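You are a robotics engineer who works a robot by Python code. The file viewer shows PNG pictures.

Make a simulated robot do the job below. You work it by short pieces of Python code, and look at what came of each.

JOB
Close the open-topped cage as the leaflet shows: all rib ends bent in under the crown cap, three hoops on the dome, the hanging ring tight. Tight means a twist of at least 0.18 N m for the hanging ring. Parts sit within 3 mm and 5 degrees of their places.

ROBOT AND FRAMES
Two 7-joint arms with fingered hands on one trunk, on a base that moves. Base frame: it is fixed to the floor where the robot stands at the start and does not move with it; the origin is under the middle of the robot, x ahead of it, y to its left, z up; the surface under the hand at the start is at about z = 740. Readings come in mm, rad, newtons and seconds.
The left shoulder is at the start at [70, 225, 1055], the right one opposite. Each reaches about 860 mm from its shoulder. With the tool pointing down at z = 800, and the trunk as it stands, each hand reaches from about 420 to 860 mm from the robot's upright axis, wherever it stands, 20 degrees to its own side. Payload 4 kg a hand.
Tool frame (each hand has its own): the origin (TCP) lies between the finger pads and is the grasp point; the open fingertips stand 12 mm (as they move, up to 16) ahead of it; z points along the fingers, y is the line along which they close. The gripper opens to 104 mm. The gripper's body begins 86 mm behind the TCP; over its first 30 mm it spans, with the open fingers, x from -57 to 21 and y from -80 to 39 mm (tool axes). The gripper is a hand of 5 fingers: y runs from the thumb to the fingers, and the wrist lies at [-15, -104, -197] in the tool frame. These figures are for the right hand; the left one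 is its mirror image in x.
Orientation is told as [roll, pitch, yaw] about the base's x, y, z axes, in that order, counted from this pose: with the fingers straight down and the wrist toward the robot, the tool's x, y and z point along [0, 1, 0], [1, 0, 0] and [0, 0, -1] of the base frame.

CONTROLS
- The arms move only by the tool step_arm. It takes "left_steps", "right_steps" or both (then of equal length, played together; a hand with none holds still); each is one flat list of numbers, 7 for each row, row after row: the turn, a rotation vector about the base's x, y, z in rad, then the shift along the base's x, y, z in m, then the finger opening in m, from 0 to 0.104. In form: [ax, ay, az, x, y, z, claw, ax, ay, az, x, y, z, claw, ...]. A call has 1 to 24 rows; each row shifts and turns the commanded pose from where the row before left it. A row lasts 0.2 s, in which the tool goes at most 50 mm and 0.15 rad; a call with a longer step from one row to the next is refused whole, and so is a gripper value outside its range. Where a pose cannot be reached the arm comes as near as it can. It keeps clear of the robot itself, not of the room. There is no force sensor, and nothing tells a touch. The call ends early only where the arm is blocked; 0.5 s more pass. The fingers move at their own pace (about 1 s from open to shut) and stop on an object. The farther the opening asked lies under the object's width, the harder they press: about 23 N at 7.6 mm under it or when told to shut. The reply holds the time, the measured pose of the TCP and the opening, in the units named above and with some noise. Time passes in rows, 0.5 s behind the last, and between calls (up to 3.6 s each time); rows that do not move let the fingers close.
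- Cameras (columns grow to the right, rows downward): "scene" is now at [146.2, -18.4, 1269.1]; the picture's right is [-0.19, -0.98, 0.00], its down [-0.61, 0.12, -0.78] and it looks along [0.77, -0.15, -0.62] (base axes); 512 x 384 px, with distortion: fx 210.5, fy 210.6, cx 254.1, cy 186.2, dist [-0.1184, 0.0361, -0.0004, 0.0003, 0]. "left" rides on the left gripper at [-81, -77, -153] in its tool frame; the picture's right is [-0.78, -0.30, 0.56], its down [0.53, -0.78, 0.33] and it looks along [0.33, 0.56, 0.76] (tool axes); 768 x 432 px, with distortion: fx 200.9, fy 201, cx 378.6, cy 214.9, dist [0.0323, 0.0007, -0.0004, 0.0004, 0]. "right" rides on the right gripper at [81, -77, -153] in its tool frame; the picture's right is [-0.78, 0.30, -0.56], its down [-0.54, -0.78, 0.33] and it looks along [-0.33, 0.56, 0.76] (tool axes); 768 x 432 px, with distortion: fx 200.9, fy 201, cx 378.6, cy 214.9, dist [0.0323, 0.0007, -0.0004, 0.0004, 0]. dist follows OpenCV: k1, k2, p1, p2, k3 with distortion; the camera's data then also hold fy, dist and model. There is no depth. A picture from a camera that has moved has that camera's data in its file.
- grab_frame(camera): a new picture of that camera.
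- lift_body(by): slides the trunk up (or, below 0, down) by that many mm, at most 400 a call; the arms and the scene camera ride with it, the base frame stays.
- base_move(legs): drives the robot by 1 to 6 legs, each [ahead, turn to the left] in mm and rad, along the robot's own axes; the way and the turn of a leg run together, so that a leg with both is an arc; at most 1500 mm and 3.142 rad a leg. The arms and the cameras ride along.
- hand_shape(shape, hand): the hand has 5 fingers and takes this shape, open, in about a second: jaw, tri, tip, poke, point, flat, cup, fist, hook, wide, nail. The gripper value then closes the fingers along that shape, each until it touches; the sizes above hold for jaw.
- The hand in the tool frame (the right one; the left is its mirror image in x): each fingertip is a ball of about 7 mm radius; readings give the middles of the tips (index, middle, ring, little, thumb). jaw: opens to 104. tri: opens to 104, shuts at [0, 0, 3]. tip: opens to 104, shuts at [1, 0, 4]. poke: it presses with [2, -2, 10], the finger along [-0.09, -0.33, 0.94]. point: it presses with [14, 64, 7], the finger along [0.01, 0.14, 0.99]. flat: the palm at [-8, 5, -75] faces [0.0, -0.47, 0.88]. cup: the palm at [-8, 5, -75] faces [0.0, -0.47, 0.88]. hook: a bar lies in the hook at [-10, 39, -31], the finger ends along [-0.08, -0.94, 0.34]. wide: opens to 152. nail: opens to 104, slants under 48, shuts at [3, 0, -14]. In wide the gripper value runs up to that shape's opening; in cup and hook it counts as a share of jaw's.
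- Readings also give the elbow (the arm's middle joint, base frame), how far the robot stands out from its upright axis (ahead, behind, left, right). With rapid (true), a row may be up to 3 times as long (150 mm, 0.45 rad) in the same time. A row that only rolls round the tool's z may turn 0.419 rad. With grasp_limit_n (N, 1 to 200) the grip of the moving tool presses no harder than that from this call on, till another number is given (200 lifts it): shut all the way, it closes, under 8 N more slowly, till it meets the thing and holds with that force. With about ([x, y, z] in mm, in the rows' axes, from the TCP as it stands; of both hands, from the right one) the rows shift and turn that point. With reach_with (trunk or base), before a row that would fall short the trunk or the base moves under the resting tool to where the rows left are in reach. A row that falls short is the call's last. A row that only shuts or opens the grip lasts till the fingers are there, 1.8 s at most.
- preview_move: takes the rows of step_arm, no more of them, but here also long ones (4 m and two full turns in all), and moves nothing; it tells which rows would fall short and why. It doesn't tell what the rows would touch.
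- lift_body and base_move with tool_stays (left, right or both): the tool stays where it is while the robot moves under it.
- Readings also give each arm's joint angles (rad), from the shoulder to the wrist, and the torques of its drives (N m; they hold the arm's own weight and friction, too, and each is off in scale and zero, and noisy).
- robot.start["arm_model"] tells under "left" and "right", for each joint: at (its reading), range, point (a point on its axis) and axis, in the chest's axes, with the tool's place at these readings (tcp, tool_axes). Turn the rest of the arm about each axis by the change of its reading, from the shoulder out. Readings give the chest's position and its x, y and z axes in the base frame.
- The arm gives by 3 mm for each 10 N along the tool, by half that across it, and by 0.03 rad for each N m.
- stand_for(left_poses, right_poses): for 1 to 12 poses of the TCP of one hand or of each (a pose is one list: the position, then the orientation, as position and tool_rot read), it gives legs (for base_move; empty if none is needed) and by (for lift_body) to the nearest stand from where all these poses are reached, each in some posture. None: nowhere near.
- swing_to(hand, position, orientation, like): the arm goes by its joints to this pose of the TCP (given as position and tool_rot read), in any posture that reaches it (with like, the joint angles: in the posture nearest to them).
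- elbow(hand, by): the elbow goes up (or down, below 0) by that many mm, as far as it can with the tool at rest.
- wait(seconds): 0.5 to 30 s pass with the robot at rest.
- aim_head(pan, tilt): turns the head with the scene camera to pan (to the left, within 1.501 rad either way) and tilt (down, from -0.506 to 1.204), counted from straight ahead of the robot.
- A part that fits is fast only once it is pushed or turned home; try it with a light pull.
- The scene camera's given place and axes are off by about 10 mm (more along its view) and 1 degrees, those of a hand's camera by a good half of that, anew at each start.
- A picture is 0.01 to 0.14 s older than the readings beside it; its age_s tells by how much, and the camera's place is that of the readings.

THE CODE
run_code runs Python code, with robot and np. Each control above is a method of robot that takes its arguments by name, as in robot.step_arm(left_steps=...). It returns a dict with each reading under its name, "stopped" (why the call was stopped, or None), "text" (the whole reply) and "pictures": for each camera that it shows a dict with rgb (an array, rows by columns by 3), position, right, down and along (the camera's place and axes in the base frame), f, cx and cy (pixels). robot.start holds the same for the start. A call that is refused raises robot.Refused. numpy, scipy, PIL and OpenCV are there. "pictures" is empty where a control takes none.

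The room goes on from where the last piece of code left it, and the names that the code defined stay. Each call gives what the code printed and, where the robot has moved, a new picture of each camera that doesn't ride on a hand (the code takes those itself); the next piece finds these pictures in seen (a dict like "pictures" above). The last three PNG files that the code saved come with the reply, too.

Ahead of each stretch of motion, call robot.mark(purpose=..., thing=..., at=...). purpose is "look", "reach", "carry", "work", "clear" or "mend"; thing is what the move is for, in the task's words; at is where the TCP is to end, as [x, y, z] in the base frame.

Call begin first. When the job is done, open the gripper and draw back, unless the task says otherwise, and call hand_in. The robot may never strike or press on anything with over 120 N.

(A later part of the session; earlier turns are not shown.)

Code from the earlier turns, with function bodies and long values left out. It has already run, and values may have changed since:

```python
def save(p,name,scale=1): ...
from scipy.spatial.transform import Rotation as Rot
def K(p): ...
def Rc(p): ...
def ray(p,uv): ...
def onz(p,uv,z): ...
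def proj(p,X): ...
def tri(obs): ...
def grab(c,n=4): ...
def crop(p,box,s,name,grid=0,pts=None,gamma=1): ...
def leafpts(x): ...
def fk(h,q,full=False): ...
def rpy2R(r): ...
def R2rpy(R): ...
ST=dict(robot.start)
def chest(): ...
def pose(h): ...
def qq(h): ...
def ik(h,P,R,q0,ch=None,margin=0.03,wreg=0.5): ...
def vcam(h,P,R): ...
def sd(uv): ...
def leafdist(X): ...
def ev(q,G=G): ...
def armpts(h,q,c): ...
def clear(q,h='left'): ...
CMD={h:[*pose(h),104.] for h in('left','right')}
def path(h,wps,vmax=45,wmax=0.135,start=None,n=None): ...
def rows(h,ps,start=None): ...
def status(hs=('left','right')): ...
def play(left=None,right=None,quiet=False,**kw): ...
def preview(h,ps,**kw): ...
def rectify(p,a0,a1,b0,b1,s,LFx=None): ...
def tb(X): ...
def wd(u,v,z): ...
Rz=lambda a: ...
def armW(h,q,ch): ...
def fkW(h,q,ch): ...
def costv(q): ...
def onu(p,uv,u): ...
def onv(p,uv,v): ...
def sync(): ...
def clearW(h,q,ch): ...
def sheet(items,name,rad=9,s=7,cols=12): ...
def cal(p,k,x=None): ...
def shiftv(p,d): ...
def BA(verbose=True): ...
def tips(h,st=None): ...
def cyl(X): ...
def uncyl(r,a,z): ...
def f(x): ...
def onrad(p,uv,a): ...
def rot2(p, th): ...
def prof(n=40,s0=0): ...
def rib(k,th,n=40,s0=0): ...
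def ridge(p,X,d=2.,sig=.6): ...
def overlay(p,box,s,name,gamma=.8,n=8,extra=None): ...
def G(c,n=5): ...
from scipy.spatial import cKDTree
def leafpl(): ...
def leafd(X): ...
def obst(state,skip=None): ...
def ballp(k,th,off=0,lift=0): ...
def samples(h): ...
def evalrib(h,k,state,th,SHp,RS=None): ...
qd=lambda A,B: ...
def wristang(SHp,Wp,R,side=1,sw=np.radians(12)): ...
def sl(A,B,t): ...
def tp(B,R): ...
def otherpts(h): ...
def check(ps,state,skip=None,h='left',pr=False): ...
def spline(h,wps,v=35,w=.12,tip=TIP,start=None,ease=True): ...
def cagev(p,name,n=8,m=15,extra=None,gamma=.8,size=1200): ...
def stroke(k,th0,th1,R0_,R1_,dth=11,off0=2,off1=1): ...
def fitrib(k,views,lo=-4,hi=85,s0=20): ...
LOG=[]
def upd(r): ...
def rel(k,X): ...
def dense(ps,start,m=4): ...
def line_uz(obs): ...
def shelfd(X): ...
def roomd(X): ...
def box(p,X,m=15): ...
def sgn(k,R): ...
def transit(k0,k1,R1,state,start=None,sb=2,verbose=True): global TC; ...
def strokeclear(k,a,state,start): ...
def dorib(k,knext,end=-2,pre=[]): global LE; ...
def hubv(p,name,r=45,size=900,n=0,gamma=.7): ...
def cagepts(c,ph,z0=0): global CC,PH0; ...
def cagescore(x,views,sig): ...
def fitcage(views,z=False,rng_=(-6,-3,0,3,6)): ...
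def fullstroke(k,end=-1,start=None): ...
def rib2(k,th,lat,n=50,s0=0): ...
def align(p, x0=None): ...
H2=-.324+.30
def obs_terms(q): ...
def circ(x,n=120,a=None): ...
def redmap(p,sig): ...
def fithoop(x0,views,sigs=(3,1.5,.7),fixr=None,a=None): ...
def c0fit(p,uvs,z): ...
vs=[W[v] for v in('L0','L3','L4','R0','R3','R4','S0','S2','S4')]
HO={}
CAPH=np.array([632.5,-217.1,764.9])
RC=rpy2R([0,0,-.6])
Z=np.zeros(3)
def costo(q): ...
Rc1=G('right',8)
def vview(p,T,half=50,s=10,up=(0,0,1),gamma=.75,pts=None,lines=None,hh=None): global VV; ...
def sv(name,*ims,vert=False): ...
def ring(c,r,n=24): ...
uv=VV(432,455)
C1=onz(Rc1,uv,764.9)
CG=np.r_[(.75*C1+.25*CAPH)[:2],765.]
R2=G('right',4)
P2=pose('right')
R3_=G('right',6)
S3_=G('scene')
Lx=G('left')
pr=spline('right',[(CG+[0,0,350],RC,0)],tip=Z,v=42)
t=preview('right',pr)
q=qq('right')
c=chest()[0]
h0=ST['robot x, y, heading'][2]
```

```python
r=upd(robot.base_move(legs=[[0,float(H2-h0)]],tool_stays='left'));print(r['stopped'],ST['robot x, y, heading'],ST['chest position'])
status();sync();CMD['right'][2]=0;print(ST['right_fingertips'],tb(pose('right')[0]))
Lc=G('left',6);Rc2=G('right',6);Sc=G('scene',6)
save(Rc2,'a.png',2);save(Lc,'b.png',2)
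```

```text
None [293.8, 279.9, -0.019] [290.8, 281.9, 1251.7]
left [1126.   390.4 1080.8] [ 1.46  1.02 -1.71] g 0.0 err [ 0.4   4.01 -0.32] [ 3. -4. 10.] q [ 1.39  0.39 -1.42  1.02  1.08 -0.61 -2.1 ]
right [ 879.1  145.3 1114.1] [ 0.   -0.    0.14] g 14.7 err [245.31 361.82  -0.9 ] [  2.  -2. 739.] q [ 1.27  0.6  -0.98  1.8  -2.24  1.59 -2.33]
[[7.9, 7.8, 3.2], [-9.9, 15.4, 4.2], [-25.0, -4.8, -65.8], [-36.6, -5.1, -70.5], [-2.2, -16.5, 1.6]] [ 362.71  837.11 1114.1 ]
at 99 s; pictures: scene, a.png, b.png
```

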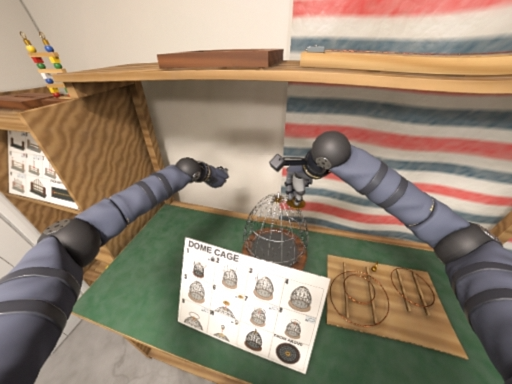

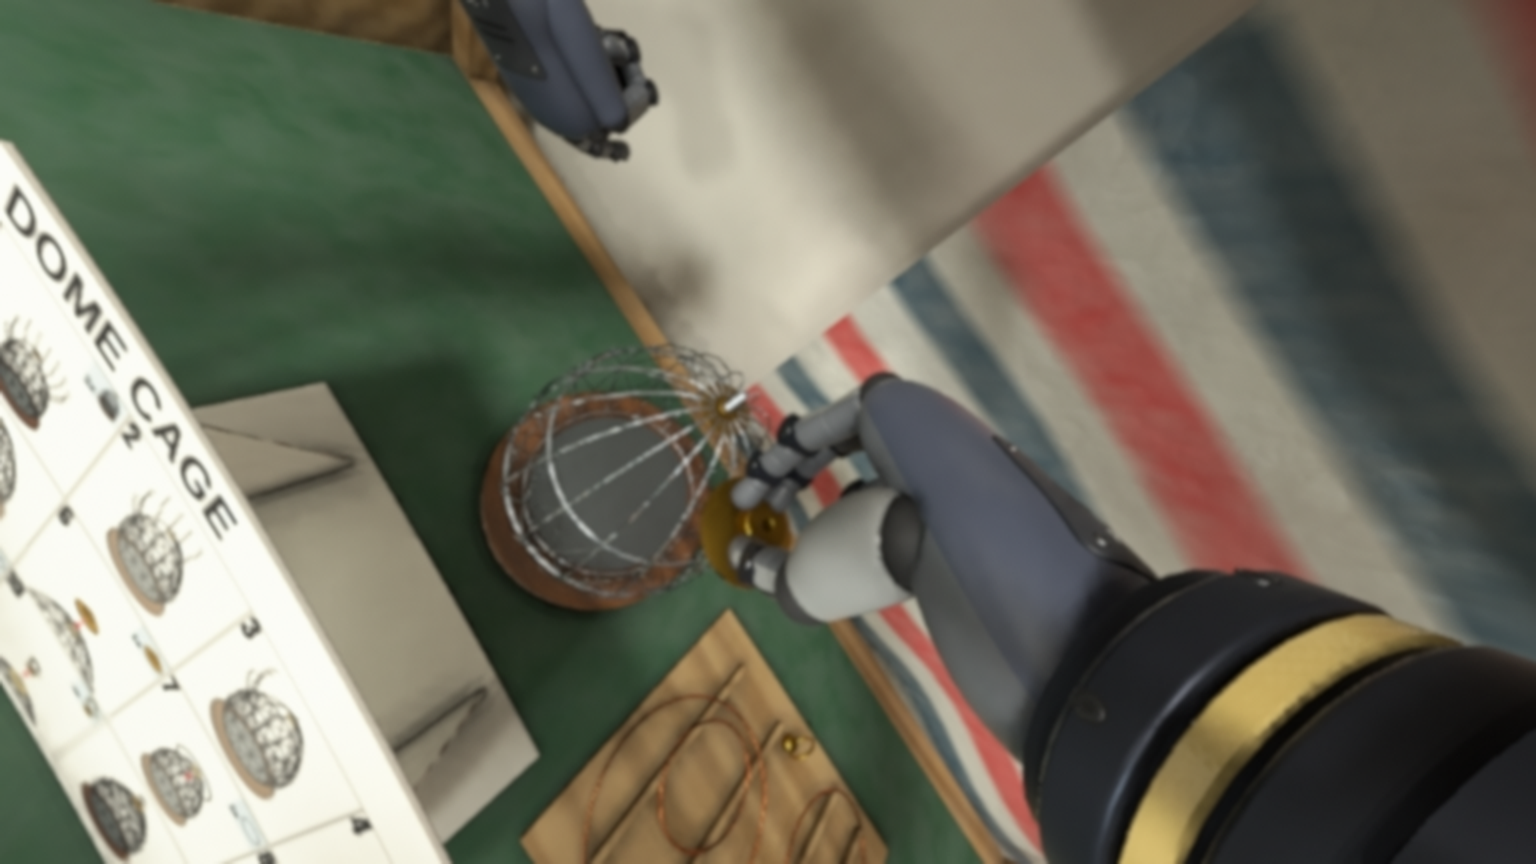

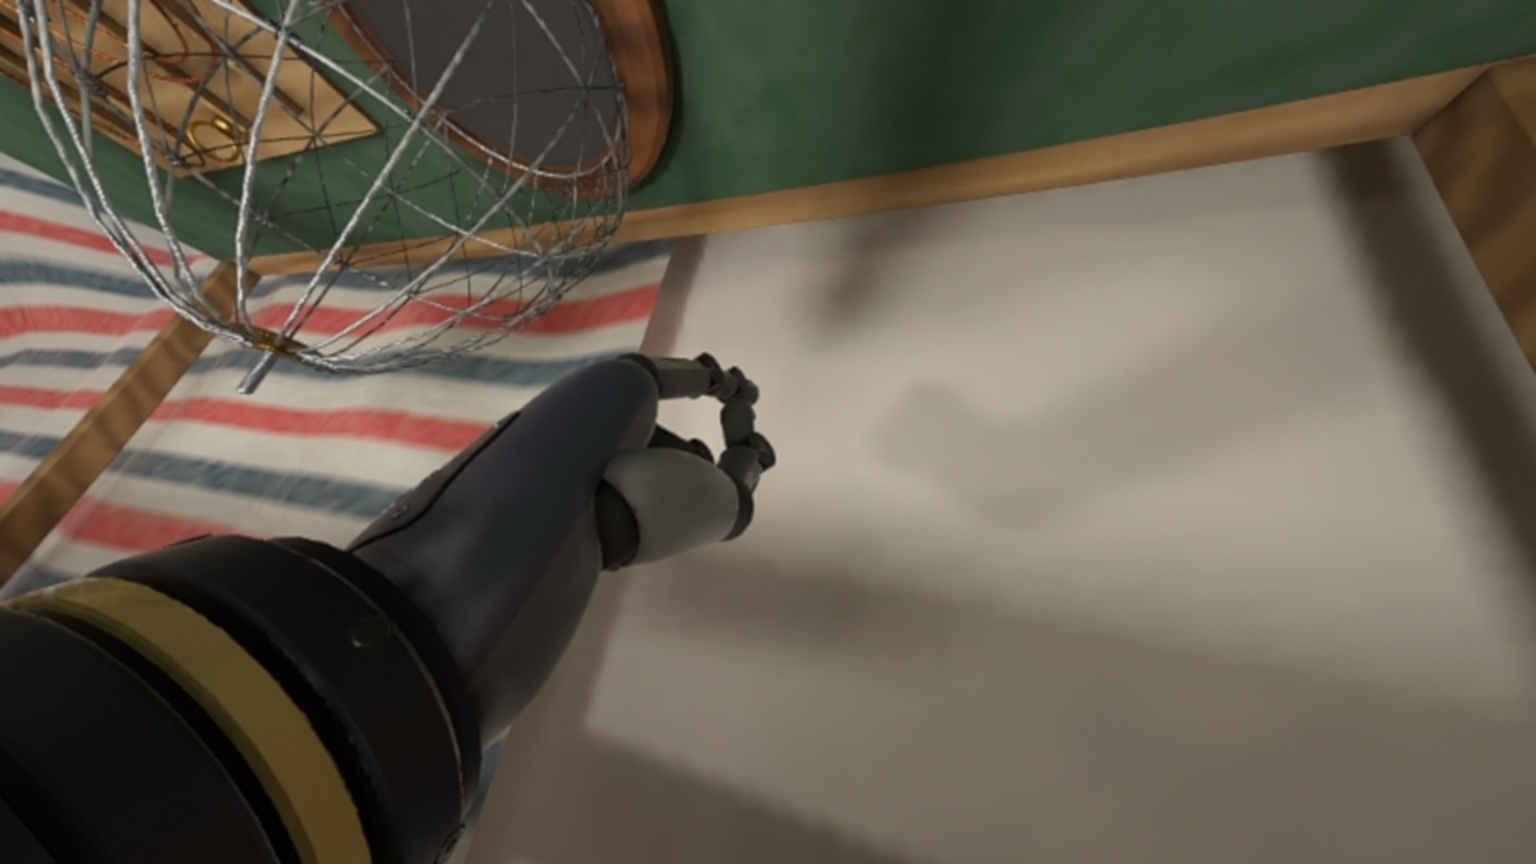

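```python
T0=uncyl(0,0,1055);P_,R_=pose('right')
i1=vview(Rc2,T0,40,9,pts=uncyl(0,0,[1042,1069]));V1=VV;i2=vview(Lc,T0,40,9,pts=uncyl(0,0,[1042,1069]));V2=VV
sv('a.png',i1,i2)
Hh=P_+R_@[-5.5,0,0]
sv('b.png',vview(Rc2,P_,40,9,pts=np.vstack([ring(Hh,11),Hh,ring(Hh-[0,0,15],27.3),tips('right')[[0,1,4]]])));V3=VV
print(fitcage([Rc2,Lc],z=True,rng_=(0,)))
```

```text
(array([971.83, 170.6 ,  67.44,   0.07]), np.float64(-4.266))
at 99 s; pictures: a.png, b.png
```

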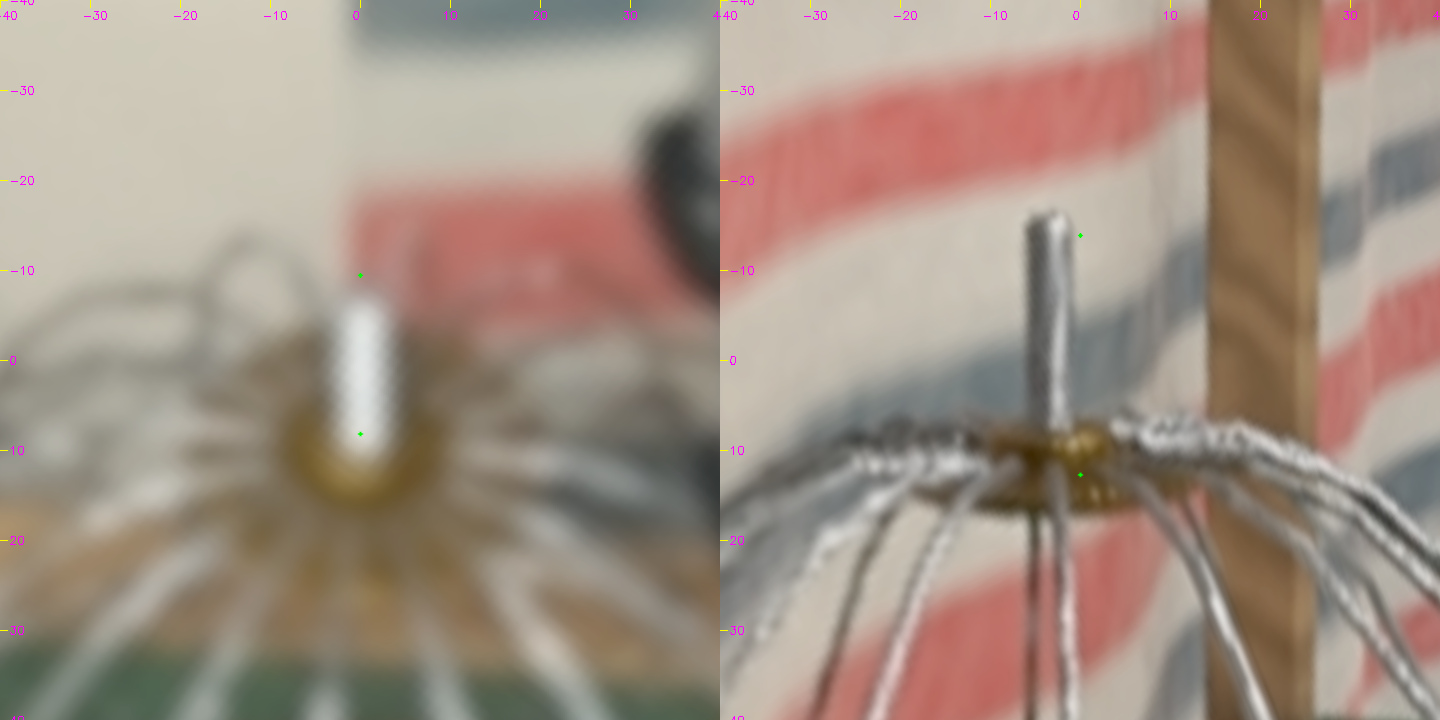

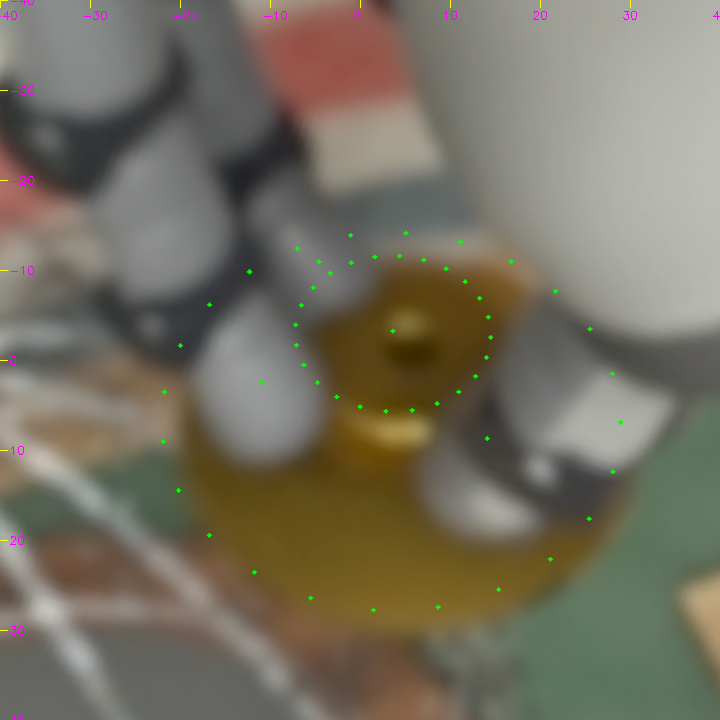

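```python
ST_,e=tri([(Rc2,V1(359,293)),(Lc,V2(330,215))]);print(ST_,e)
SB_,e=tri([(Rc2,V1(359,450)),(Lc,V2(330,435))]);print(SB_,e)
hole=onz(Rc2,V3(408,342),P_[2]+.5);HT=R_.T@(hole-P_);print(HT)
CC=(ST_[:2]+SB_[:2])/2;PH0=67.6
RH=CMD['right'][1];RH=rpy2R([0,0,.14])
tgt=np.r_[CC,1070+19+12]
pr=spline('right',[(tgt+[-8,-3,8],RH,0),(tgt,RH,0)],tip=HT,v=30);print(preview('right',pr))
play(right=pr);print(ST['right_fingertips'])
Ld=G('left',6);Rd=G('right',6);Sd=G('scene',6);P_,R_=pose('right');T0=np.r_[CC,1080]
sv('a.png',vview(Ld,T0,45,10));V2=VV
sv('b.png',vview(Rd,T0,45,8,pts=[ST_,P_+R_@HT]),vview(Sd,T0,45,8,pts=[ST_,P_+R_@HT]))
```

```text
[ 971.54  173.29 1069.26] [2.9, 2.9]
[ 970.94  173.4  1044.19] [3.6, 3.6]
[-5.15 -2.59 -0.52]
every row is in reach
right fingertips at the last pose, as now bent (base frame): [[980.0, 187.0, 1099.0], [989.0, 171.0, 1098.0], [972.0, 153.0, 1168.0], [973.0, 141.0, 1173.0], [958.0, 174.0, 1100.0]]
right [ 973.3  177.4 1102.2] [0.   0.   0.14] g 14.7 err [ 0.21 -1.4   1.72] [ 1.  0. -1.] q [ 1.35  0.38 -1.06  1.35 -2.29  1.43 -2.48]
[[7.9, 7.8, 3.2], [-9.9, 15.4, 4.2], [-25.0, -4.8, -65.8], [-36.6, -5.1, -70.5], [-2.2, -16.5, 1.6]]
at 101 s; pictures: scene, a.png, b.png
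```

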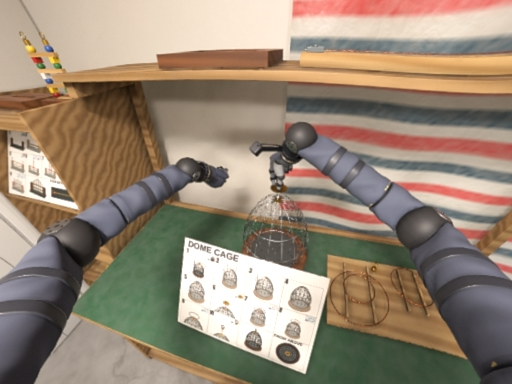

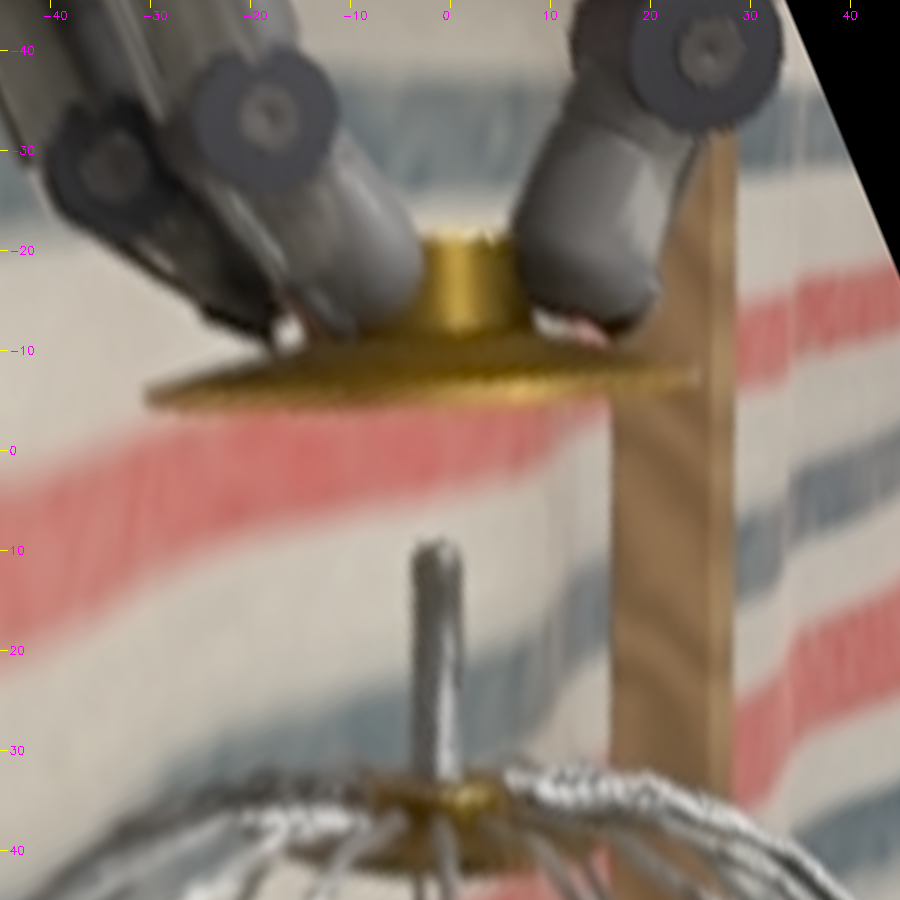

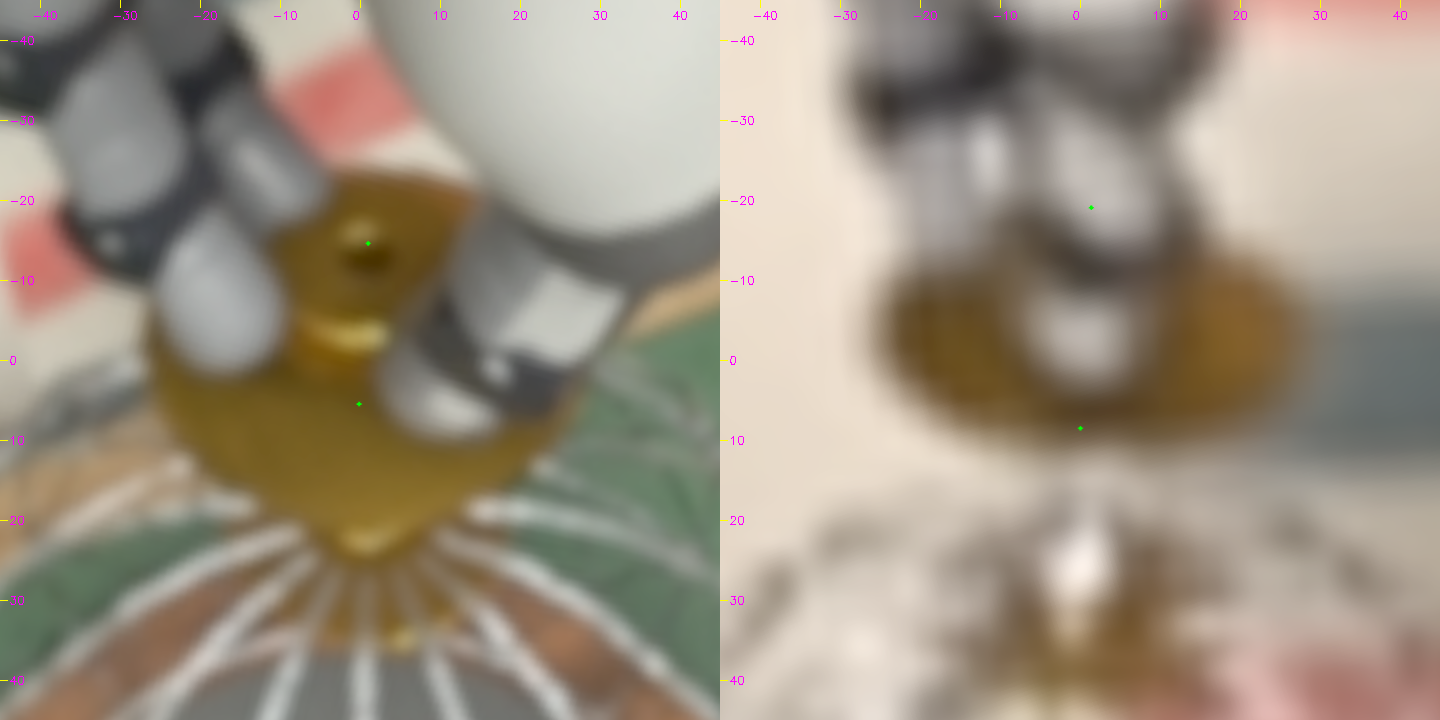

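```python
def nudge(h,d,rv=(0,0,0),pt=None,n=1,g=None):
    P,R,g0=CMD[h];pt=np.zeros(3) if pt is None else np.array(pt);B=P+R@pt;o=[]
    for t in np.linspace(0,1,n+1)[1:]:
        R1=Rot.from_rotvec(np.radians(rv)*t).as_matrix()@R;o.append((B+np.array(d)*t-R1@pt,R1,g0 if g is None else g))
    return o
HB=HT+[0,0,13]
play(right=nudge('right',[-1.3,1.1,-13],(0,-2,0),HB,n=2));print(ST['right_fingertips'])
def look3(T0,half=40,name='a.png',pts=None):
    global Ld,Rd,Sd
    Ld=G('left',5);Rd=G('right',5);Sd=G('scene',5)
    sv(name,vview(Ld,T0,half,400/half,pts=pts),np.vstack([vview(Rd,T0,half,200/half,pts=pts),vview(Sd,T0,half,200/half,pts=pts)]))
look3(np.r_[CC,1070])
```

```text
right [ 972.6  179.  1090.8] [-0.01 -0.03  0.14] g 14.8 err [ 1.25 -0.9   3.26] [-1.  2. -1.] q [ 1.32  0.4  -1.07  1.4  -2.32  1.39 -2.45]
[[7.9, 7.8, 3.2], [-9.9, 15.4, 4.2], [-25.0, -4.8, -65.8], [-36.6, -5.1, -70.5], [-0.4, -17.0, 1.8]]
at 102 s; pictures: scene, a.png
```

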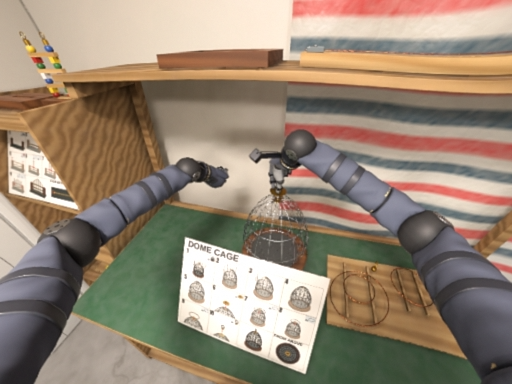

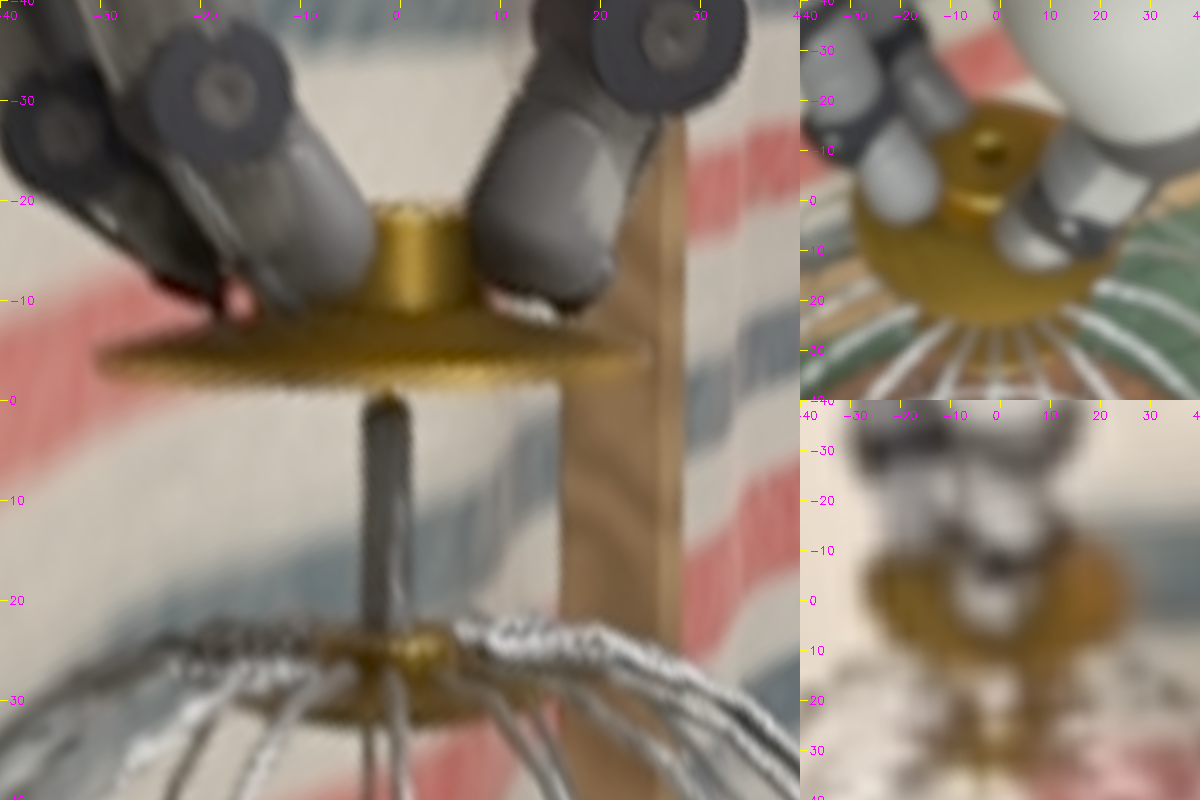

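```python
play(right=nudge('right',[-1.4,0,-3],(0,-.3,0),HB));look3(np.r_[CC,1070])
```

```text
right [ 970.9  178.8 1086.2] [-0.   -0.04  0.14] g 14.8 err [ 1.02 -1.1   1.65] [ 2. -2. -0.] q [ 1.32  0.41 -1.07  1.41 -2.33  1.38 -2.44]
at 103 s; pictures: scene, a.png
```

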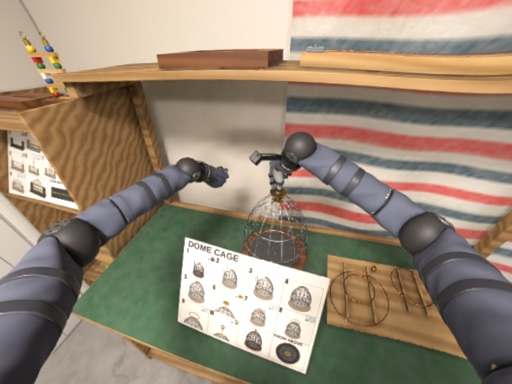

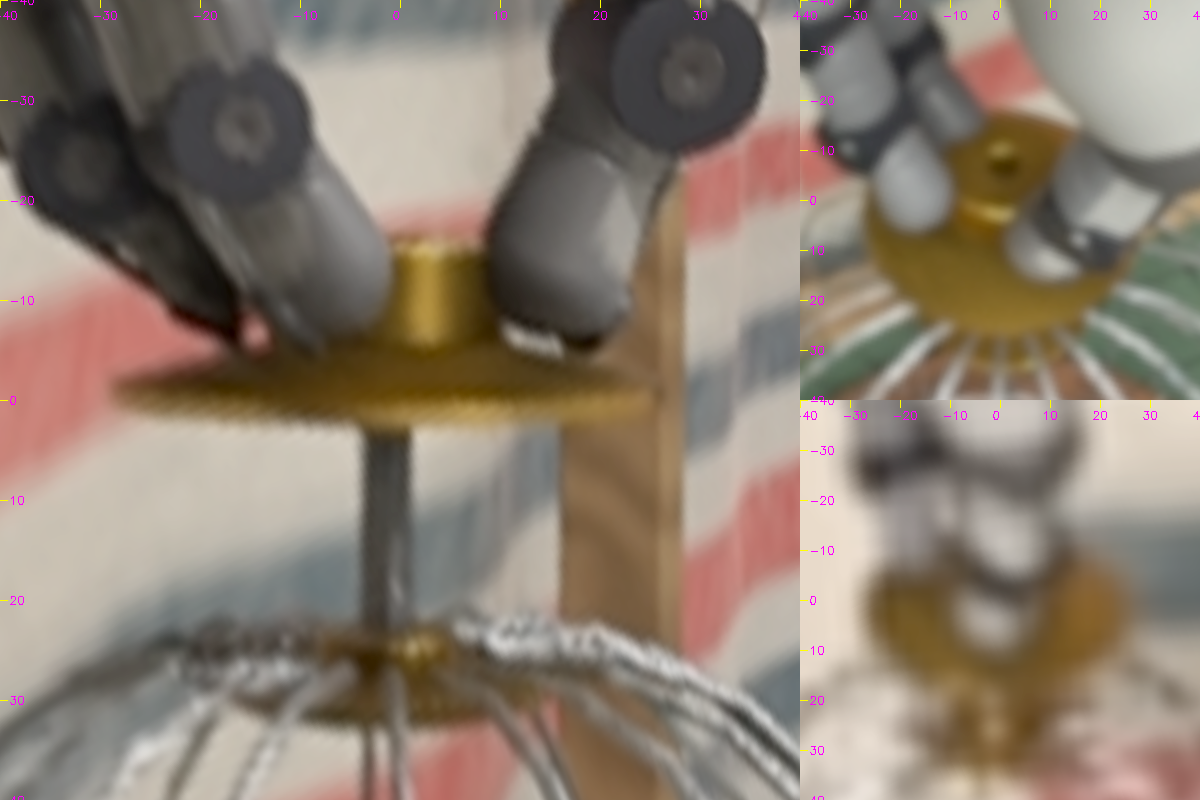

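```python
play(right=nudge('right',[0.2,0,-11],n=3));print(ST['right_fingertips']);look3(np.r_[CC,1065])
```

```text
right [ 970.2  179.4 1074.8] [-0.01 -0.04  0.14] g 15.1 err [ 0.12 -0.5   1.25] [-2. -3. -0.] q [ 1.28  0.4  -1.06  1.41 -2.37  1.38 -2.45]
[[7.9, 7.8, 3.2], [-9.9, 15.4, 4.2], [-25.0, -4.8, -65.8], [-36.6, -5.1, -70.5], [-0.4, -17.0, 1.8]]
at 104 s; pictures: scene, a.png
```

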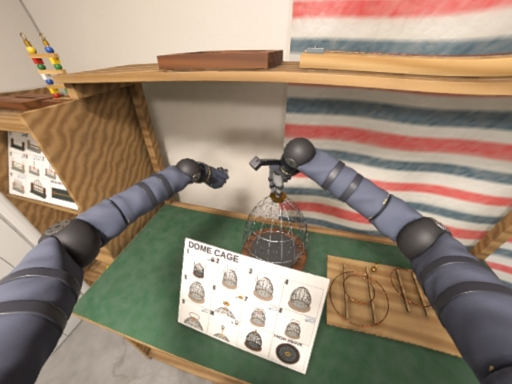

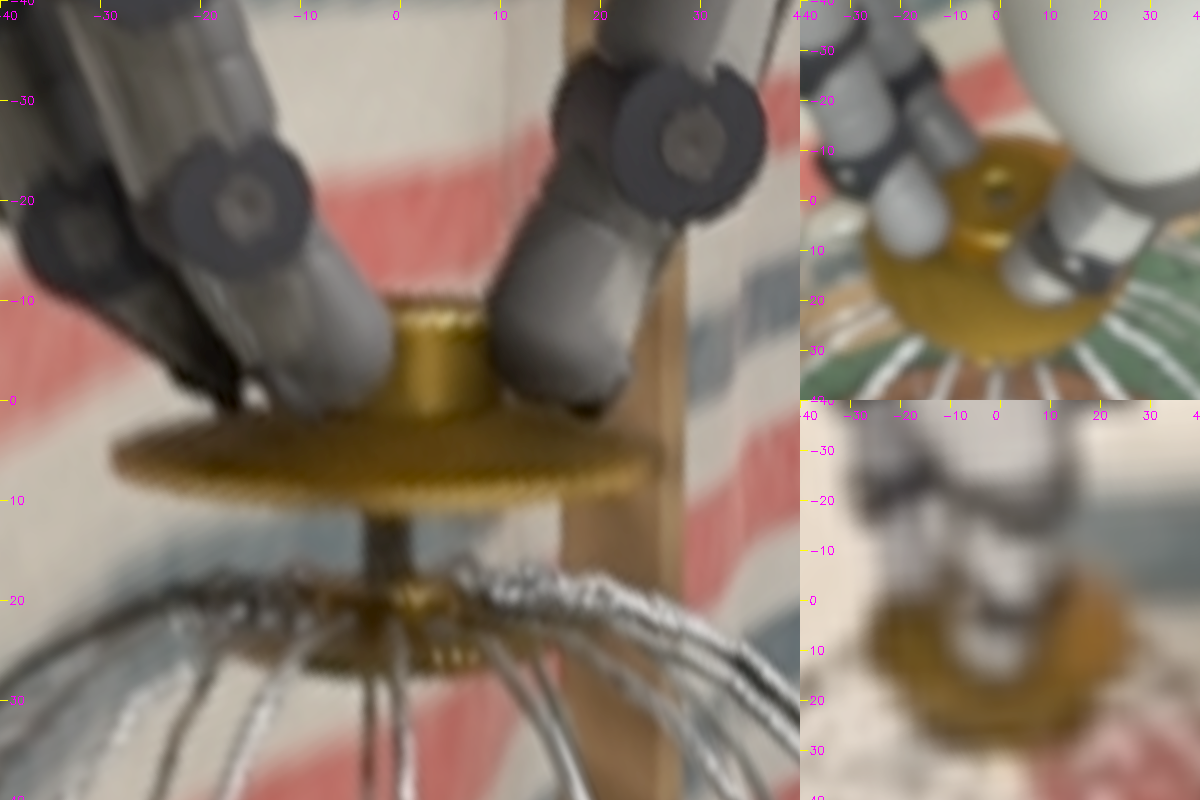

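```python
play(right=nudge('right',[0.2,0,-14],n=3));print(ST['right_fingertips'],ST['right_joint torques']);look3(np.r_[CC,1055])
```

```text
right [ 971.4  179.  1063.5] [-0.01 -0.04  0.14] g 15.3 err [ 1.12 -0.9   3.95] [ 0. -4.  1.] q [ 1.26  0.41 -1.07  1.42 -2.38  1.35 -2.44]
[[7.9, 7.8, 3.2], [-9.9, 15.4, 4.2], [-25.0, -4.8, -65.8], [-36.6, -5.1, -70.5], [-0.4, -17.0, 1.8]] [16.21, -0.39, 5.33, 2.17, -0.34, -0.27, -0.04]
at 104 s; pictures: scene, a.png
```

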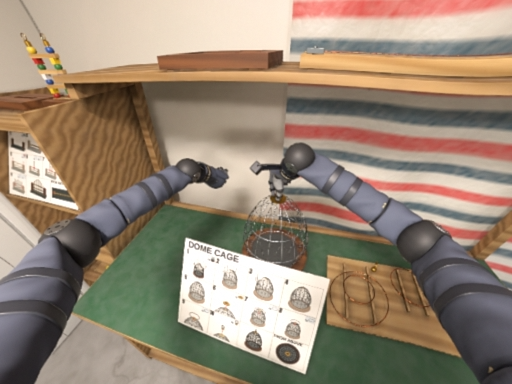

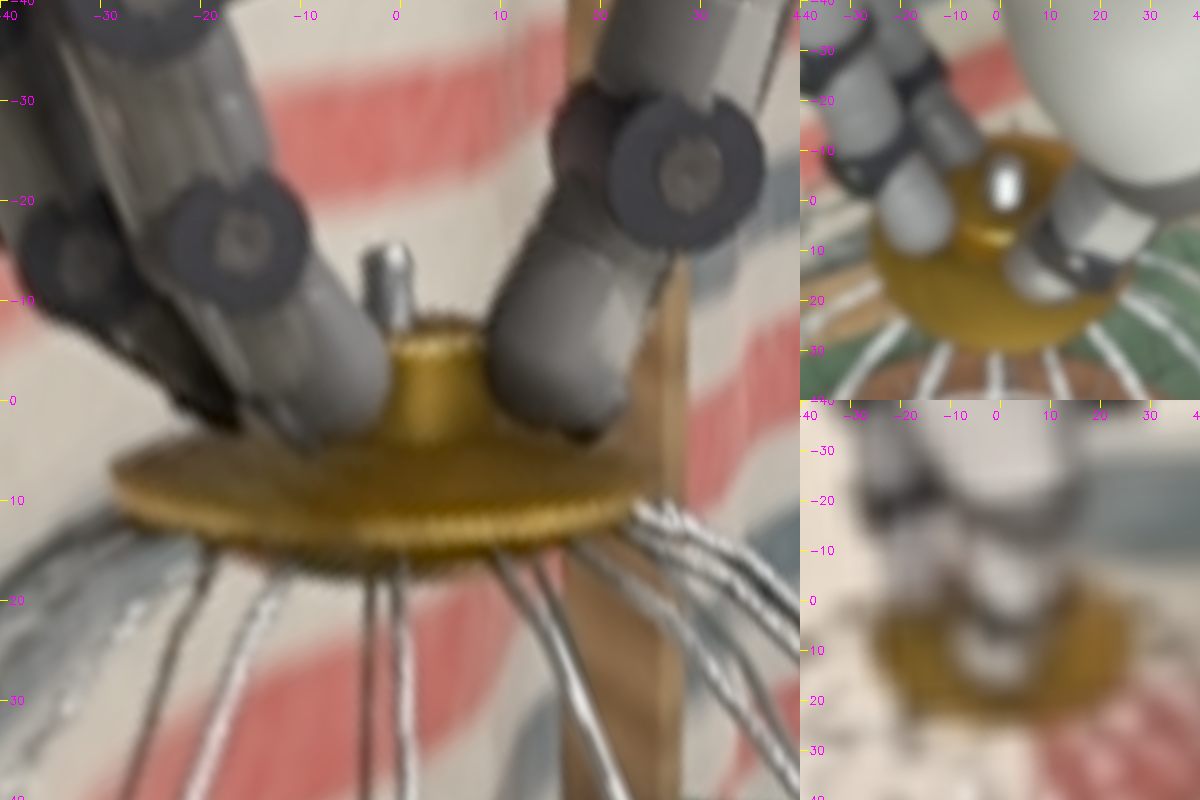

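```python
for l in LOG[-6:]:print(l['time'],l['right_position'],l['right_joint torques'],l['chest position'])
def jac(h,q=None):
    q=qq(h) if q is None else q;P,R,pts,ax=fk(h,q,True);Rch=chest()[1]
    return np.r_[Rch@np.cross(ax,(P-pts)/1000).T,Rch@ax.T]
print(jac('right').T@[0,0,1,0,0,0])
```

```text
99.4 [879.1, 145.3, 1114.1] [14.88, 0.67, 7.31, 2.25, -0.4, -0.57, -0.09] [290.8, 281.9, 1251.7]
100.9 [973.3, 177.4, 1102.2] [17.66, 0.71, 7.0, 3.1, -0.53, -0.65, 0.01] [290.7, 281.8, 1251.7]
101.6 [972.6, 179.0, 1090.8] [17.54, 0.15, 7.36, 2.87, -0.55, -0.59, -0.01] [290.8, 281.8, 1251.7]
102.6 [970.9, 178.8, 1086.2] [17.83, -0.23, 7.21, 2.85, -0.48, -0.52, -0.01] [290.8, 282.0, 1251.7]
103.5 [970.2, 179.4, 1074.8] [17.54, 0.33, 7.04, 3.13, -0.48, -0.64, 0.08] [290.5, 281.5, 1253.8]
104.5 [971.4, 179.0, 1063.5] [16.21, -0.39, 5.33, 2.17, -0.34, -0.27, -0.04] [290.0, 281.7, 1253.8]
[ 0.61 -0.04  0.36  0.16 -0.06 -0.09  0.01]
at 104 s; pictures: none, as the robot has not moved
```

```python
robot.mark(purpose='work',thing='crown cap, pressed home',at=list(CMD['right'][0]-[0,0,2.5]))
Lp=Ld
play(right=nudge('right',[0,0,-2.5]));print(ST['right_fingertips'],ST['right_joint torques'])
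Ld=G('left',5);sv('a.png',vview(Lp,np.r_[CC,1055],35,10,hh=22),vview(Ld,np.r_[CC,1055],35,10,hh=22))
```

```text
right [ 971.3  179.1 1063.2] [-0.01 -0.05  0.14] g 15.4 err [ 1.02 -0.8   6.15] [-0. -8. -0.] q [ 1.25  0.41 -1.07  1.42 -2.38  1.35 -2.44]
[[7.9, 7.8, 3.2], [-9.9, 15.4, 4.2], [-25.0, -4.8, -65.8], [-36.6, -5.1, -70.5], [-0.4, -17.0, 1.8]] [14.64, -0.23, 4.66, 1.78, 0.07, -0.06, -0.18]
at 105 s; pictures: scene, a.png
```

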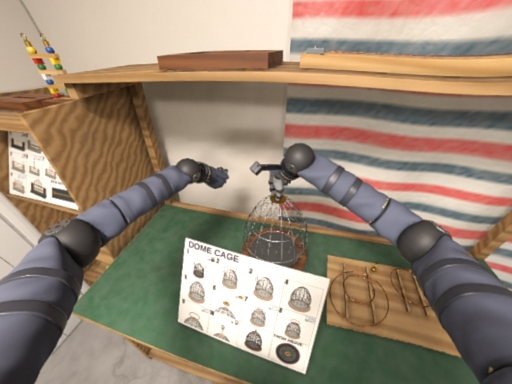

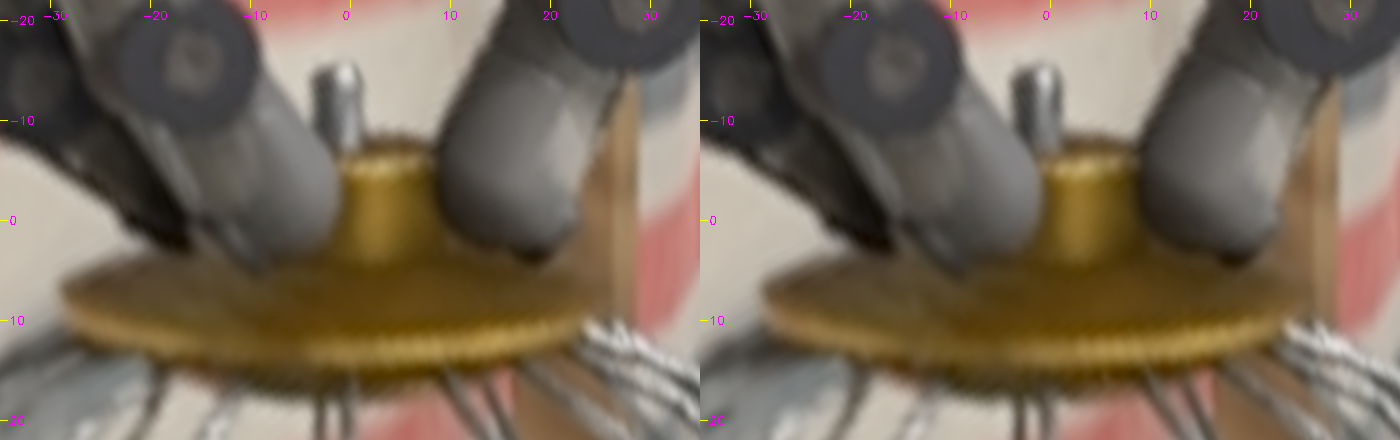

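```python
HTRI=np.array([[9,12,3,8],[-9,12,3,8],[0,-12,3,9],[9,22,-12,9],[-9,24,-11,9],[9,33,-28,10],[-9,35,-28,10],[9,33,-52,11],[-9,33,-52,11],[11,30,-75,13],[-8,30,-75,13],[-26,28,-77,13],[-44,24,-82,13],[-26,16,-36,12],[-42,12,-46,12],[-25,-7,-45,10],[-39,-9,-52,10],
[0,-20,-13,10],[0,-32,-28,12],[2,-46,-50,15],[5,-42,-70,20],[8,-30,-87,24],[-15,5,-95,35],[-15,-25,-115,38],[-15,-50,-135,42],[-15,-75,-160,42],[-15,-104,-197,52],[81,-77,-160,32],[45,-77,-158,15]],float)
def cagecloud(): return cKDTree(np.vstack([rib(k,0,50) for k in range(16)]+[uncyl(r_,np.arange(0,360,5),z_) for r_,z_ in((100,946),(112,900),(120,860),(120,820),(150,765),(27,1046),(12,1060),(2,1070))]))
def checkR(ps,H=HTRI,pr=False):
    T=cagecloud();q=qq('right');Xo,ro=otherpts('right');out=[]
    for P,R,g in ps:
        X=P+H[:,:3]@R.T;d=T.query(X)[0]-H[:,3]-1;q,e=ik('right',P,R,q);Xa,ra=armW('right',q,chest());rm=roomd(X)-H[:,3]
        out.append([d.min(),d.argmin(),rm[3:].min(),rm[3:].argmin()+3,(np.minimum(roomd(Xa[-4:]),T.query(Xa[-4:])[0])-ra[-4:]).min(),(np.linalg.norm(X[:,None]-Xo,axis=2)-H[:,3:]-ro).min(),e,*q])
    out=np.array(out)
    if pr:print(out.round(1))
    print('cage %.1f (row %d) room %.0f (row %d part %d) arm %.0f other %.0f ikerr %.1f q6 %.2f n=%d'%(out[:,0].min(),out[:,0].argmin(),out[:,2].min(),out[:,2].argmin(),out[out[:,2].argmin(),3],out[:,4].min(),out[:,5].min(),out[:,6].max(),np.abs(out[:,12]).max(),len(ps)),'end q',q)
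for k in HO:
    HO[k]=fithoop(HO[k],vs+[Rc1,Rc1,Rc2,Lc],sigs=(1.5,.7))[0];print(k,HO[k])
def pinchpose(x,az,pitch):
    Wp=circ(x,a=az)[0];n=Rot.from_rotvec([x[4]/100,x[5]/100,0]).as_matrix()
    R=n@rpy2R([0,-np.radians(pitch),np.radians(az+180)]);return Wp,R
WPT=np.array([0,0,2.5])
WL,RL=pinchpose(HO['L'],-130,22);print(WL,tb(WL),np.degrees(R2rpy(RL)))
s0=[CMD['right'][0]+[0,0,3.5],CMD['right'][1],40.]
pr=spline('right',[(s0[0]+[0,0,30],s0[1],45),(wd(385,730,1085),sl(s0[1],RL,.3),40),(wd(300,560,960),sl(s0[1],RL,.75),32),(WL-RL@[0,0,48],RL,26)],tip=Z,v=38,start=s0)
checkR(pr,pr=True);print(robot.preview_move(right_steps=rows('right',pr))['text'])
```

```text
L [746.46 -95.17 759.15  97.29 -10.85  -2.58]
S [ 773.91 -109.26  759.85   54.62    0.6    -0.98]
M [ 757.02 -311.16  760.68   76.02   16.08    2.32]
[ 683.83 -169.35  765.61] [277.65 476.7  765.61] [ -5.39 -18.1   51.85]
[[ 10.6   2.   77.5  26.  106.9 122.6   0.    1.3   0.4  -1.1   1.4  -2.3   1.4  -2.5]
 [  8.9   0.   79.9  26.  110.7 144.9   0.    1.3   0.5  -1.    1.5  -2.3   1.4  -2.5]
 [ 27.4   0.   83.3  26.  116.6 179.6   0.    1.2   0.6  -1.    1.6  -2.3   1.3  -2.5]
 [ 59.6   0.   88.2  26.  123.9 224.    0.    1.2   0.7  -1.    1.8  -2.2   1.3  -2.6]
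 [ 89.3   0.   94.8  26.  131.9 268.6   0.    1.1   0.9  -0.9   1.9  -2.1   1.2  -2.7]
 [115.5   0.  102.6  26.  140.3 303.8   0.    1.1   1.   -0.9   1.9  -2.    1.2  -2.7]
 [137.    0.  117.6  26.  153.7 334.6   0.    1.    1.2  -0.9   2.   -2.    1.   -2.8]
 [156.5   0.  140.   26.  171.9 365.    0.    0.9   1.3  -0.9   2.   -1.9   0.9  -2.9]
 [175.7   3.  151.2  17.  178.  395.6   2.8   2.3   1.4  -2.5   2.1  -1.7   0.5  -3. ]
 [192.9   5.  145.3   3.  214.8 426.2  17.4   2.3   1.5  -2.5   2.1  -1.9   0.5  -3. ]
 [210.5   5.  146.7   5.  186.8 456.5   0.   -0.5   2.1  -0.3   2.   -2.2  -0.2  -2.6]
 [229.1   5.  154.9   5.  199.6 485.4   0.   -0.5   2.   -0.3   2.   -2.2  -0.3  -2.6]
 [245.9   5.  168.7   7.  209.4 513.2   0.   -0.5   2.   -0.4   1.9  -2.3  -0.4  -2.6]
 [261.8   6.  159.1  17.  221.9 541.    0.   -0.6   1.9  -0.3   1.8  -2.4  -0.5  -2.7]
 [275.9   6.  128.6  17.  232.3 568.7   0.   -0.8   1.9  -0.2   1.7  -2.4  -0.6  -2.7]
 [283.    4.   96.1  17.  235.5 595.9   0.   -1.1   1.8  -0.1   1.6  -2.4  -0.7  -2.7]
 [287.1   6.   72.5  17.  250.  614.9  13.4  -1.1   1.8  -0.    1.6  -2.5  -0.7  -2.8]
 [288.8   6.   62.1  17.  255.  623.   21.1  -1.1   1.8  -0.    1.6  -2.5  -0.7  -2.8]]
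cage 8.9 (row 1) room 62 (row 17 part 17) arm 107 other 123 ikerr 21.1 q6 1.39 n=18 end q [-1.12  1.78 -0.    1.57 -2.52 -0.67 -2.76]
right hand would fall short: row 10, 11, 12, 13, 14, 15, 16, 17 (row 10: joint 3, 7 at its end (1 is at the shoulder); short by 39.0 mm and 0.052 rad; another posture of the arm reaches the last pose; with reach_with the robot looks for a place from which the rows are in reach)
right fingertips at the last pose, as now bent (base frame): [[671.0, -167.0, 811.0], [689.0, -173.0, 813.0], [670.0, -211.0, 875.0], [678.0, -219.0, 881.0], [663.0, -191.0, 805.0]]
at 105 s; pictures: scene
```

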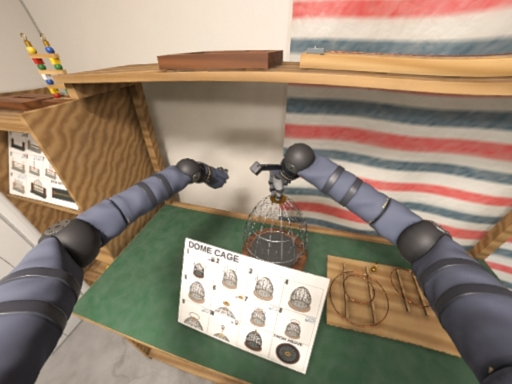

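```python
def swingcheck(qa,qb,H=HTRI,n=30):
    T=cagecloud();Xo,ro=otherpts('right');o=[]
    for t in np.linspace(0,1,n):
        q=qa+(qb-qa)*t;P,R=fkW('right',q,chest());X=P+H[:,:3]@R.T;Xa,ra=armW('right',q,chest());X=np.vstack([X,Xa[-4:]]);r=np.r_[H[:,3],ra[-4:]]
        o.append([(T.query(X)[0]-r).min(),(roomd(X)-r).min(),*tb(P)])
    return np.array(o)
qflip=lambda q:np.r_[q[:4],q[4]+np.pi,-q[5],q[6]+np.pi]
PA=wd(300,560,1060);RA_=rpy2R([0,-.05,.05]);qA,e=ik('right',PA,RA_,qq('right'));print(qA,e)
for dz in(60,110,160):
    PB=WL-RL@[0,0,dz]
    qB,e=ik('right',PB,RL,np.array([.6,.9,-.9,1.7,1.5,-.8,-.2]));print(dz,qB,e)
    o=swingcheck(qA,qB);print(o[:,:2].min(0));print(o[::4].round())
q=qB
for h in np.arange(110,-91,-20):
    q,e=ik('right',np.r_[CC,1090],rpy2R([0,0,np.radians(h-18.5)]),qflip(qq('right')));q2,e2=ik('right',np.r_[CC,1090],rpy2R([0,0,np.radians(h-18.5)]),qq('right'));print(h,q,round(e,1),'|',q2,round(e2,1))
```

```text
[ 1.18  1.64 -1.21  2.24 -1.98  0.96 -2.46] 0.002907727466075474
60 [-0.51  1.07  0.15  1.48  2.25 -0.88 -1.74] 0.02595731761356816
[191.59  57.67]
[[ 262.  161.  300.  560. 1060.]
 [ 205.  102.  272.  664. 1082.]
 [ 192.  108.  305.  712. 1152.]
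 [ 206.  159.  396.  676. 1186.]
 [ 228.  154.  477.  579. 1124.]
 [ 252.  161.  477.  484.  986.]
 [ 273.   94.  390.  446.  858.]
 [ 287.   58.  286.  458.  817.]]
110 [-0.52  0.88  0.5   1.59  1.93 -1.15 -1.51] 0.031100272110499483
[196.45  78.25]
[[ 262.  161.  300.  560. 1060.]
 [ 201.  115.  280.  682. 1103.]
 [ 207.   81.  311.  734. 1197.]
 [ 234.  116.  400.  689. 1253.]
 [ 247.  143.  487.  579. 1199.]
 [ 267.  143.  493.  477. 1053.]
 [ 294.  146.  405.  437.  911.]
 [ 315.  105.  284.  446.  864.]]
160 [-0.42  0.74  0.73  1.67  1.75 -1.43 -1.37] 0.0035267751271456007
[200.26  48.57]
[[ 262.  161.  300.  560. 1060.]
 [ 200.  133.  286.  696. 1127.]
 [ 236.   59.  314.  747. 1247.]
 [ 272.   72.  400.  685. 1324.]
 [ 295.  118.  489.  557. 1275.]
 [ 306.  135.  499.  452. 1119.]
 [ 319.  202.  412.  420.  967.]
 [ 341.  153.  280.  433.  913.]]
110 [ 1.45  0.1  -0.68  0.45  1.35 -1.67 -1.32] 0.0 | [ 1.59  0.05 -2.54  0.06 -2.83 -1.61 -1.63] 54.9
90 [ 1.32  0.26 -0.77  0.88  1.36 -1.5  -0.81] 0.0 | [ 2.05  0.48 -2.29  1.58 -1.57  0.35 -2.97] 97.5
70 [ 1.29  0.36 -0.86  1.13  1.25 -1.35 -0.34] 0.0 | [ 1.79  0.54 -1.85  1.42 -1.57  0.76 -2.97] 46.7
50 [ 1.3   0.42 -0.97  1.29  1.08 -1.3   0.14] 0.0 | [ 1.48  0.49 -1.31  1.29 -1.85  1.12 -2.92] 0.0
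30 [ 1.31  0.4  -1.04  1.36  0.87 -1.39  0.58] 0.0 | [ 1.31  0.4  -1.04  1.36 -2.27  1.39 -2.56] 0.0
10 [ 1.33  0.34 -1.07  1.36  0.69 -1.56  0.94] 0.0 | [ 1.33  0.34 -1.07  1.36 -2.45  1.55 -2.2 ] 0.0
-10 [ 1.35  0.24 -1.08  1.27  0.57 -1.74  1.23] 0.0 | [ 1.35  0.24 -1.09  1.27 -2.56  1.73 -1.9 ] 0.0
-30 [ 1.38  0.12 -1.09  1.1   0.5  -1.89  1.49] 0.0 | [ 1.4   0.13 -1.13  1.1  -2.59  1.88 -1.63] 0.0
-50 [ 1.46  0.   -1.17  0.84  0.57 -1.98  1.75] 0.0 | [ 1.49  0.01 -1.24  0.84 -2.49  1.96 -1.36] 0.0
-70 [ 1.55 -0.22 -1.15  0.36  0.55 -1.97  1.9 ] 0.0 | [ 1.55 -0.22 -1.15  0.36 -2.59  1.97 -1.24] 0.0
-90 [ 1.62 -0.3  -1.4   0.13  0.89 -1.96  2.16] 20.4 | [ 1.65 -0.3  -1.88  0.12 -1.76  1.93 -0.97] 20.4
at 105 s; pictures: none, as the robot has not moved
```

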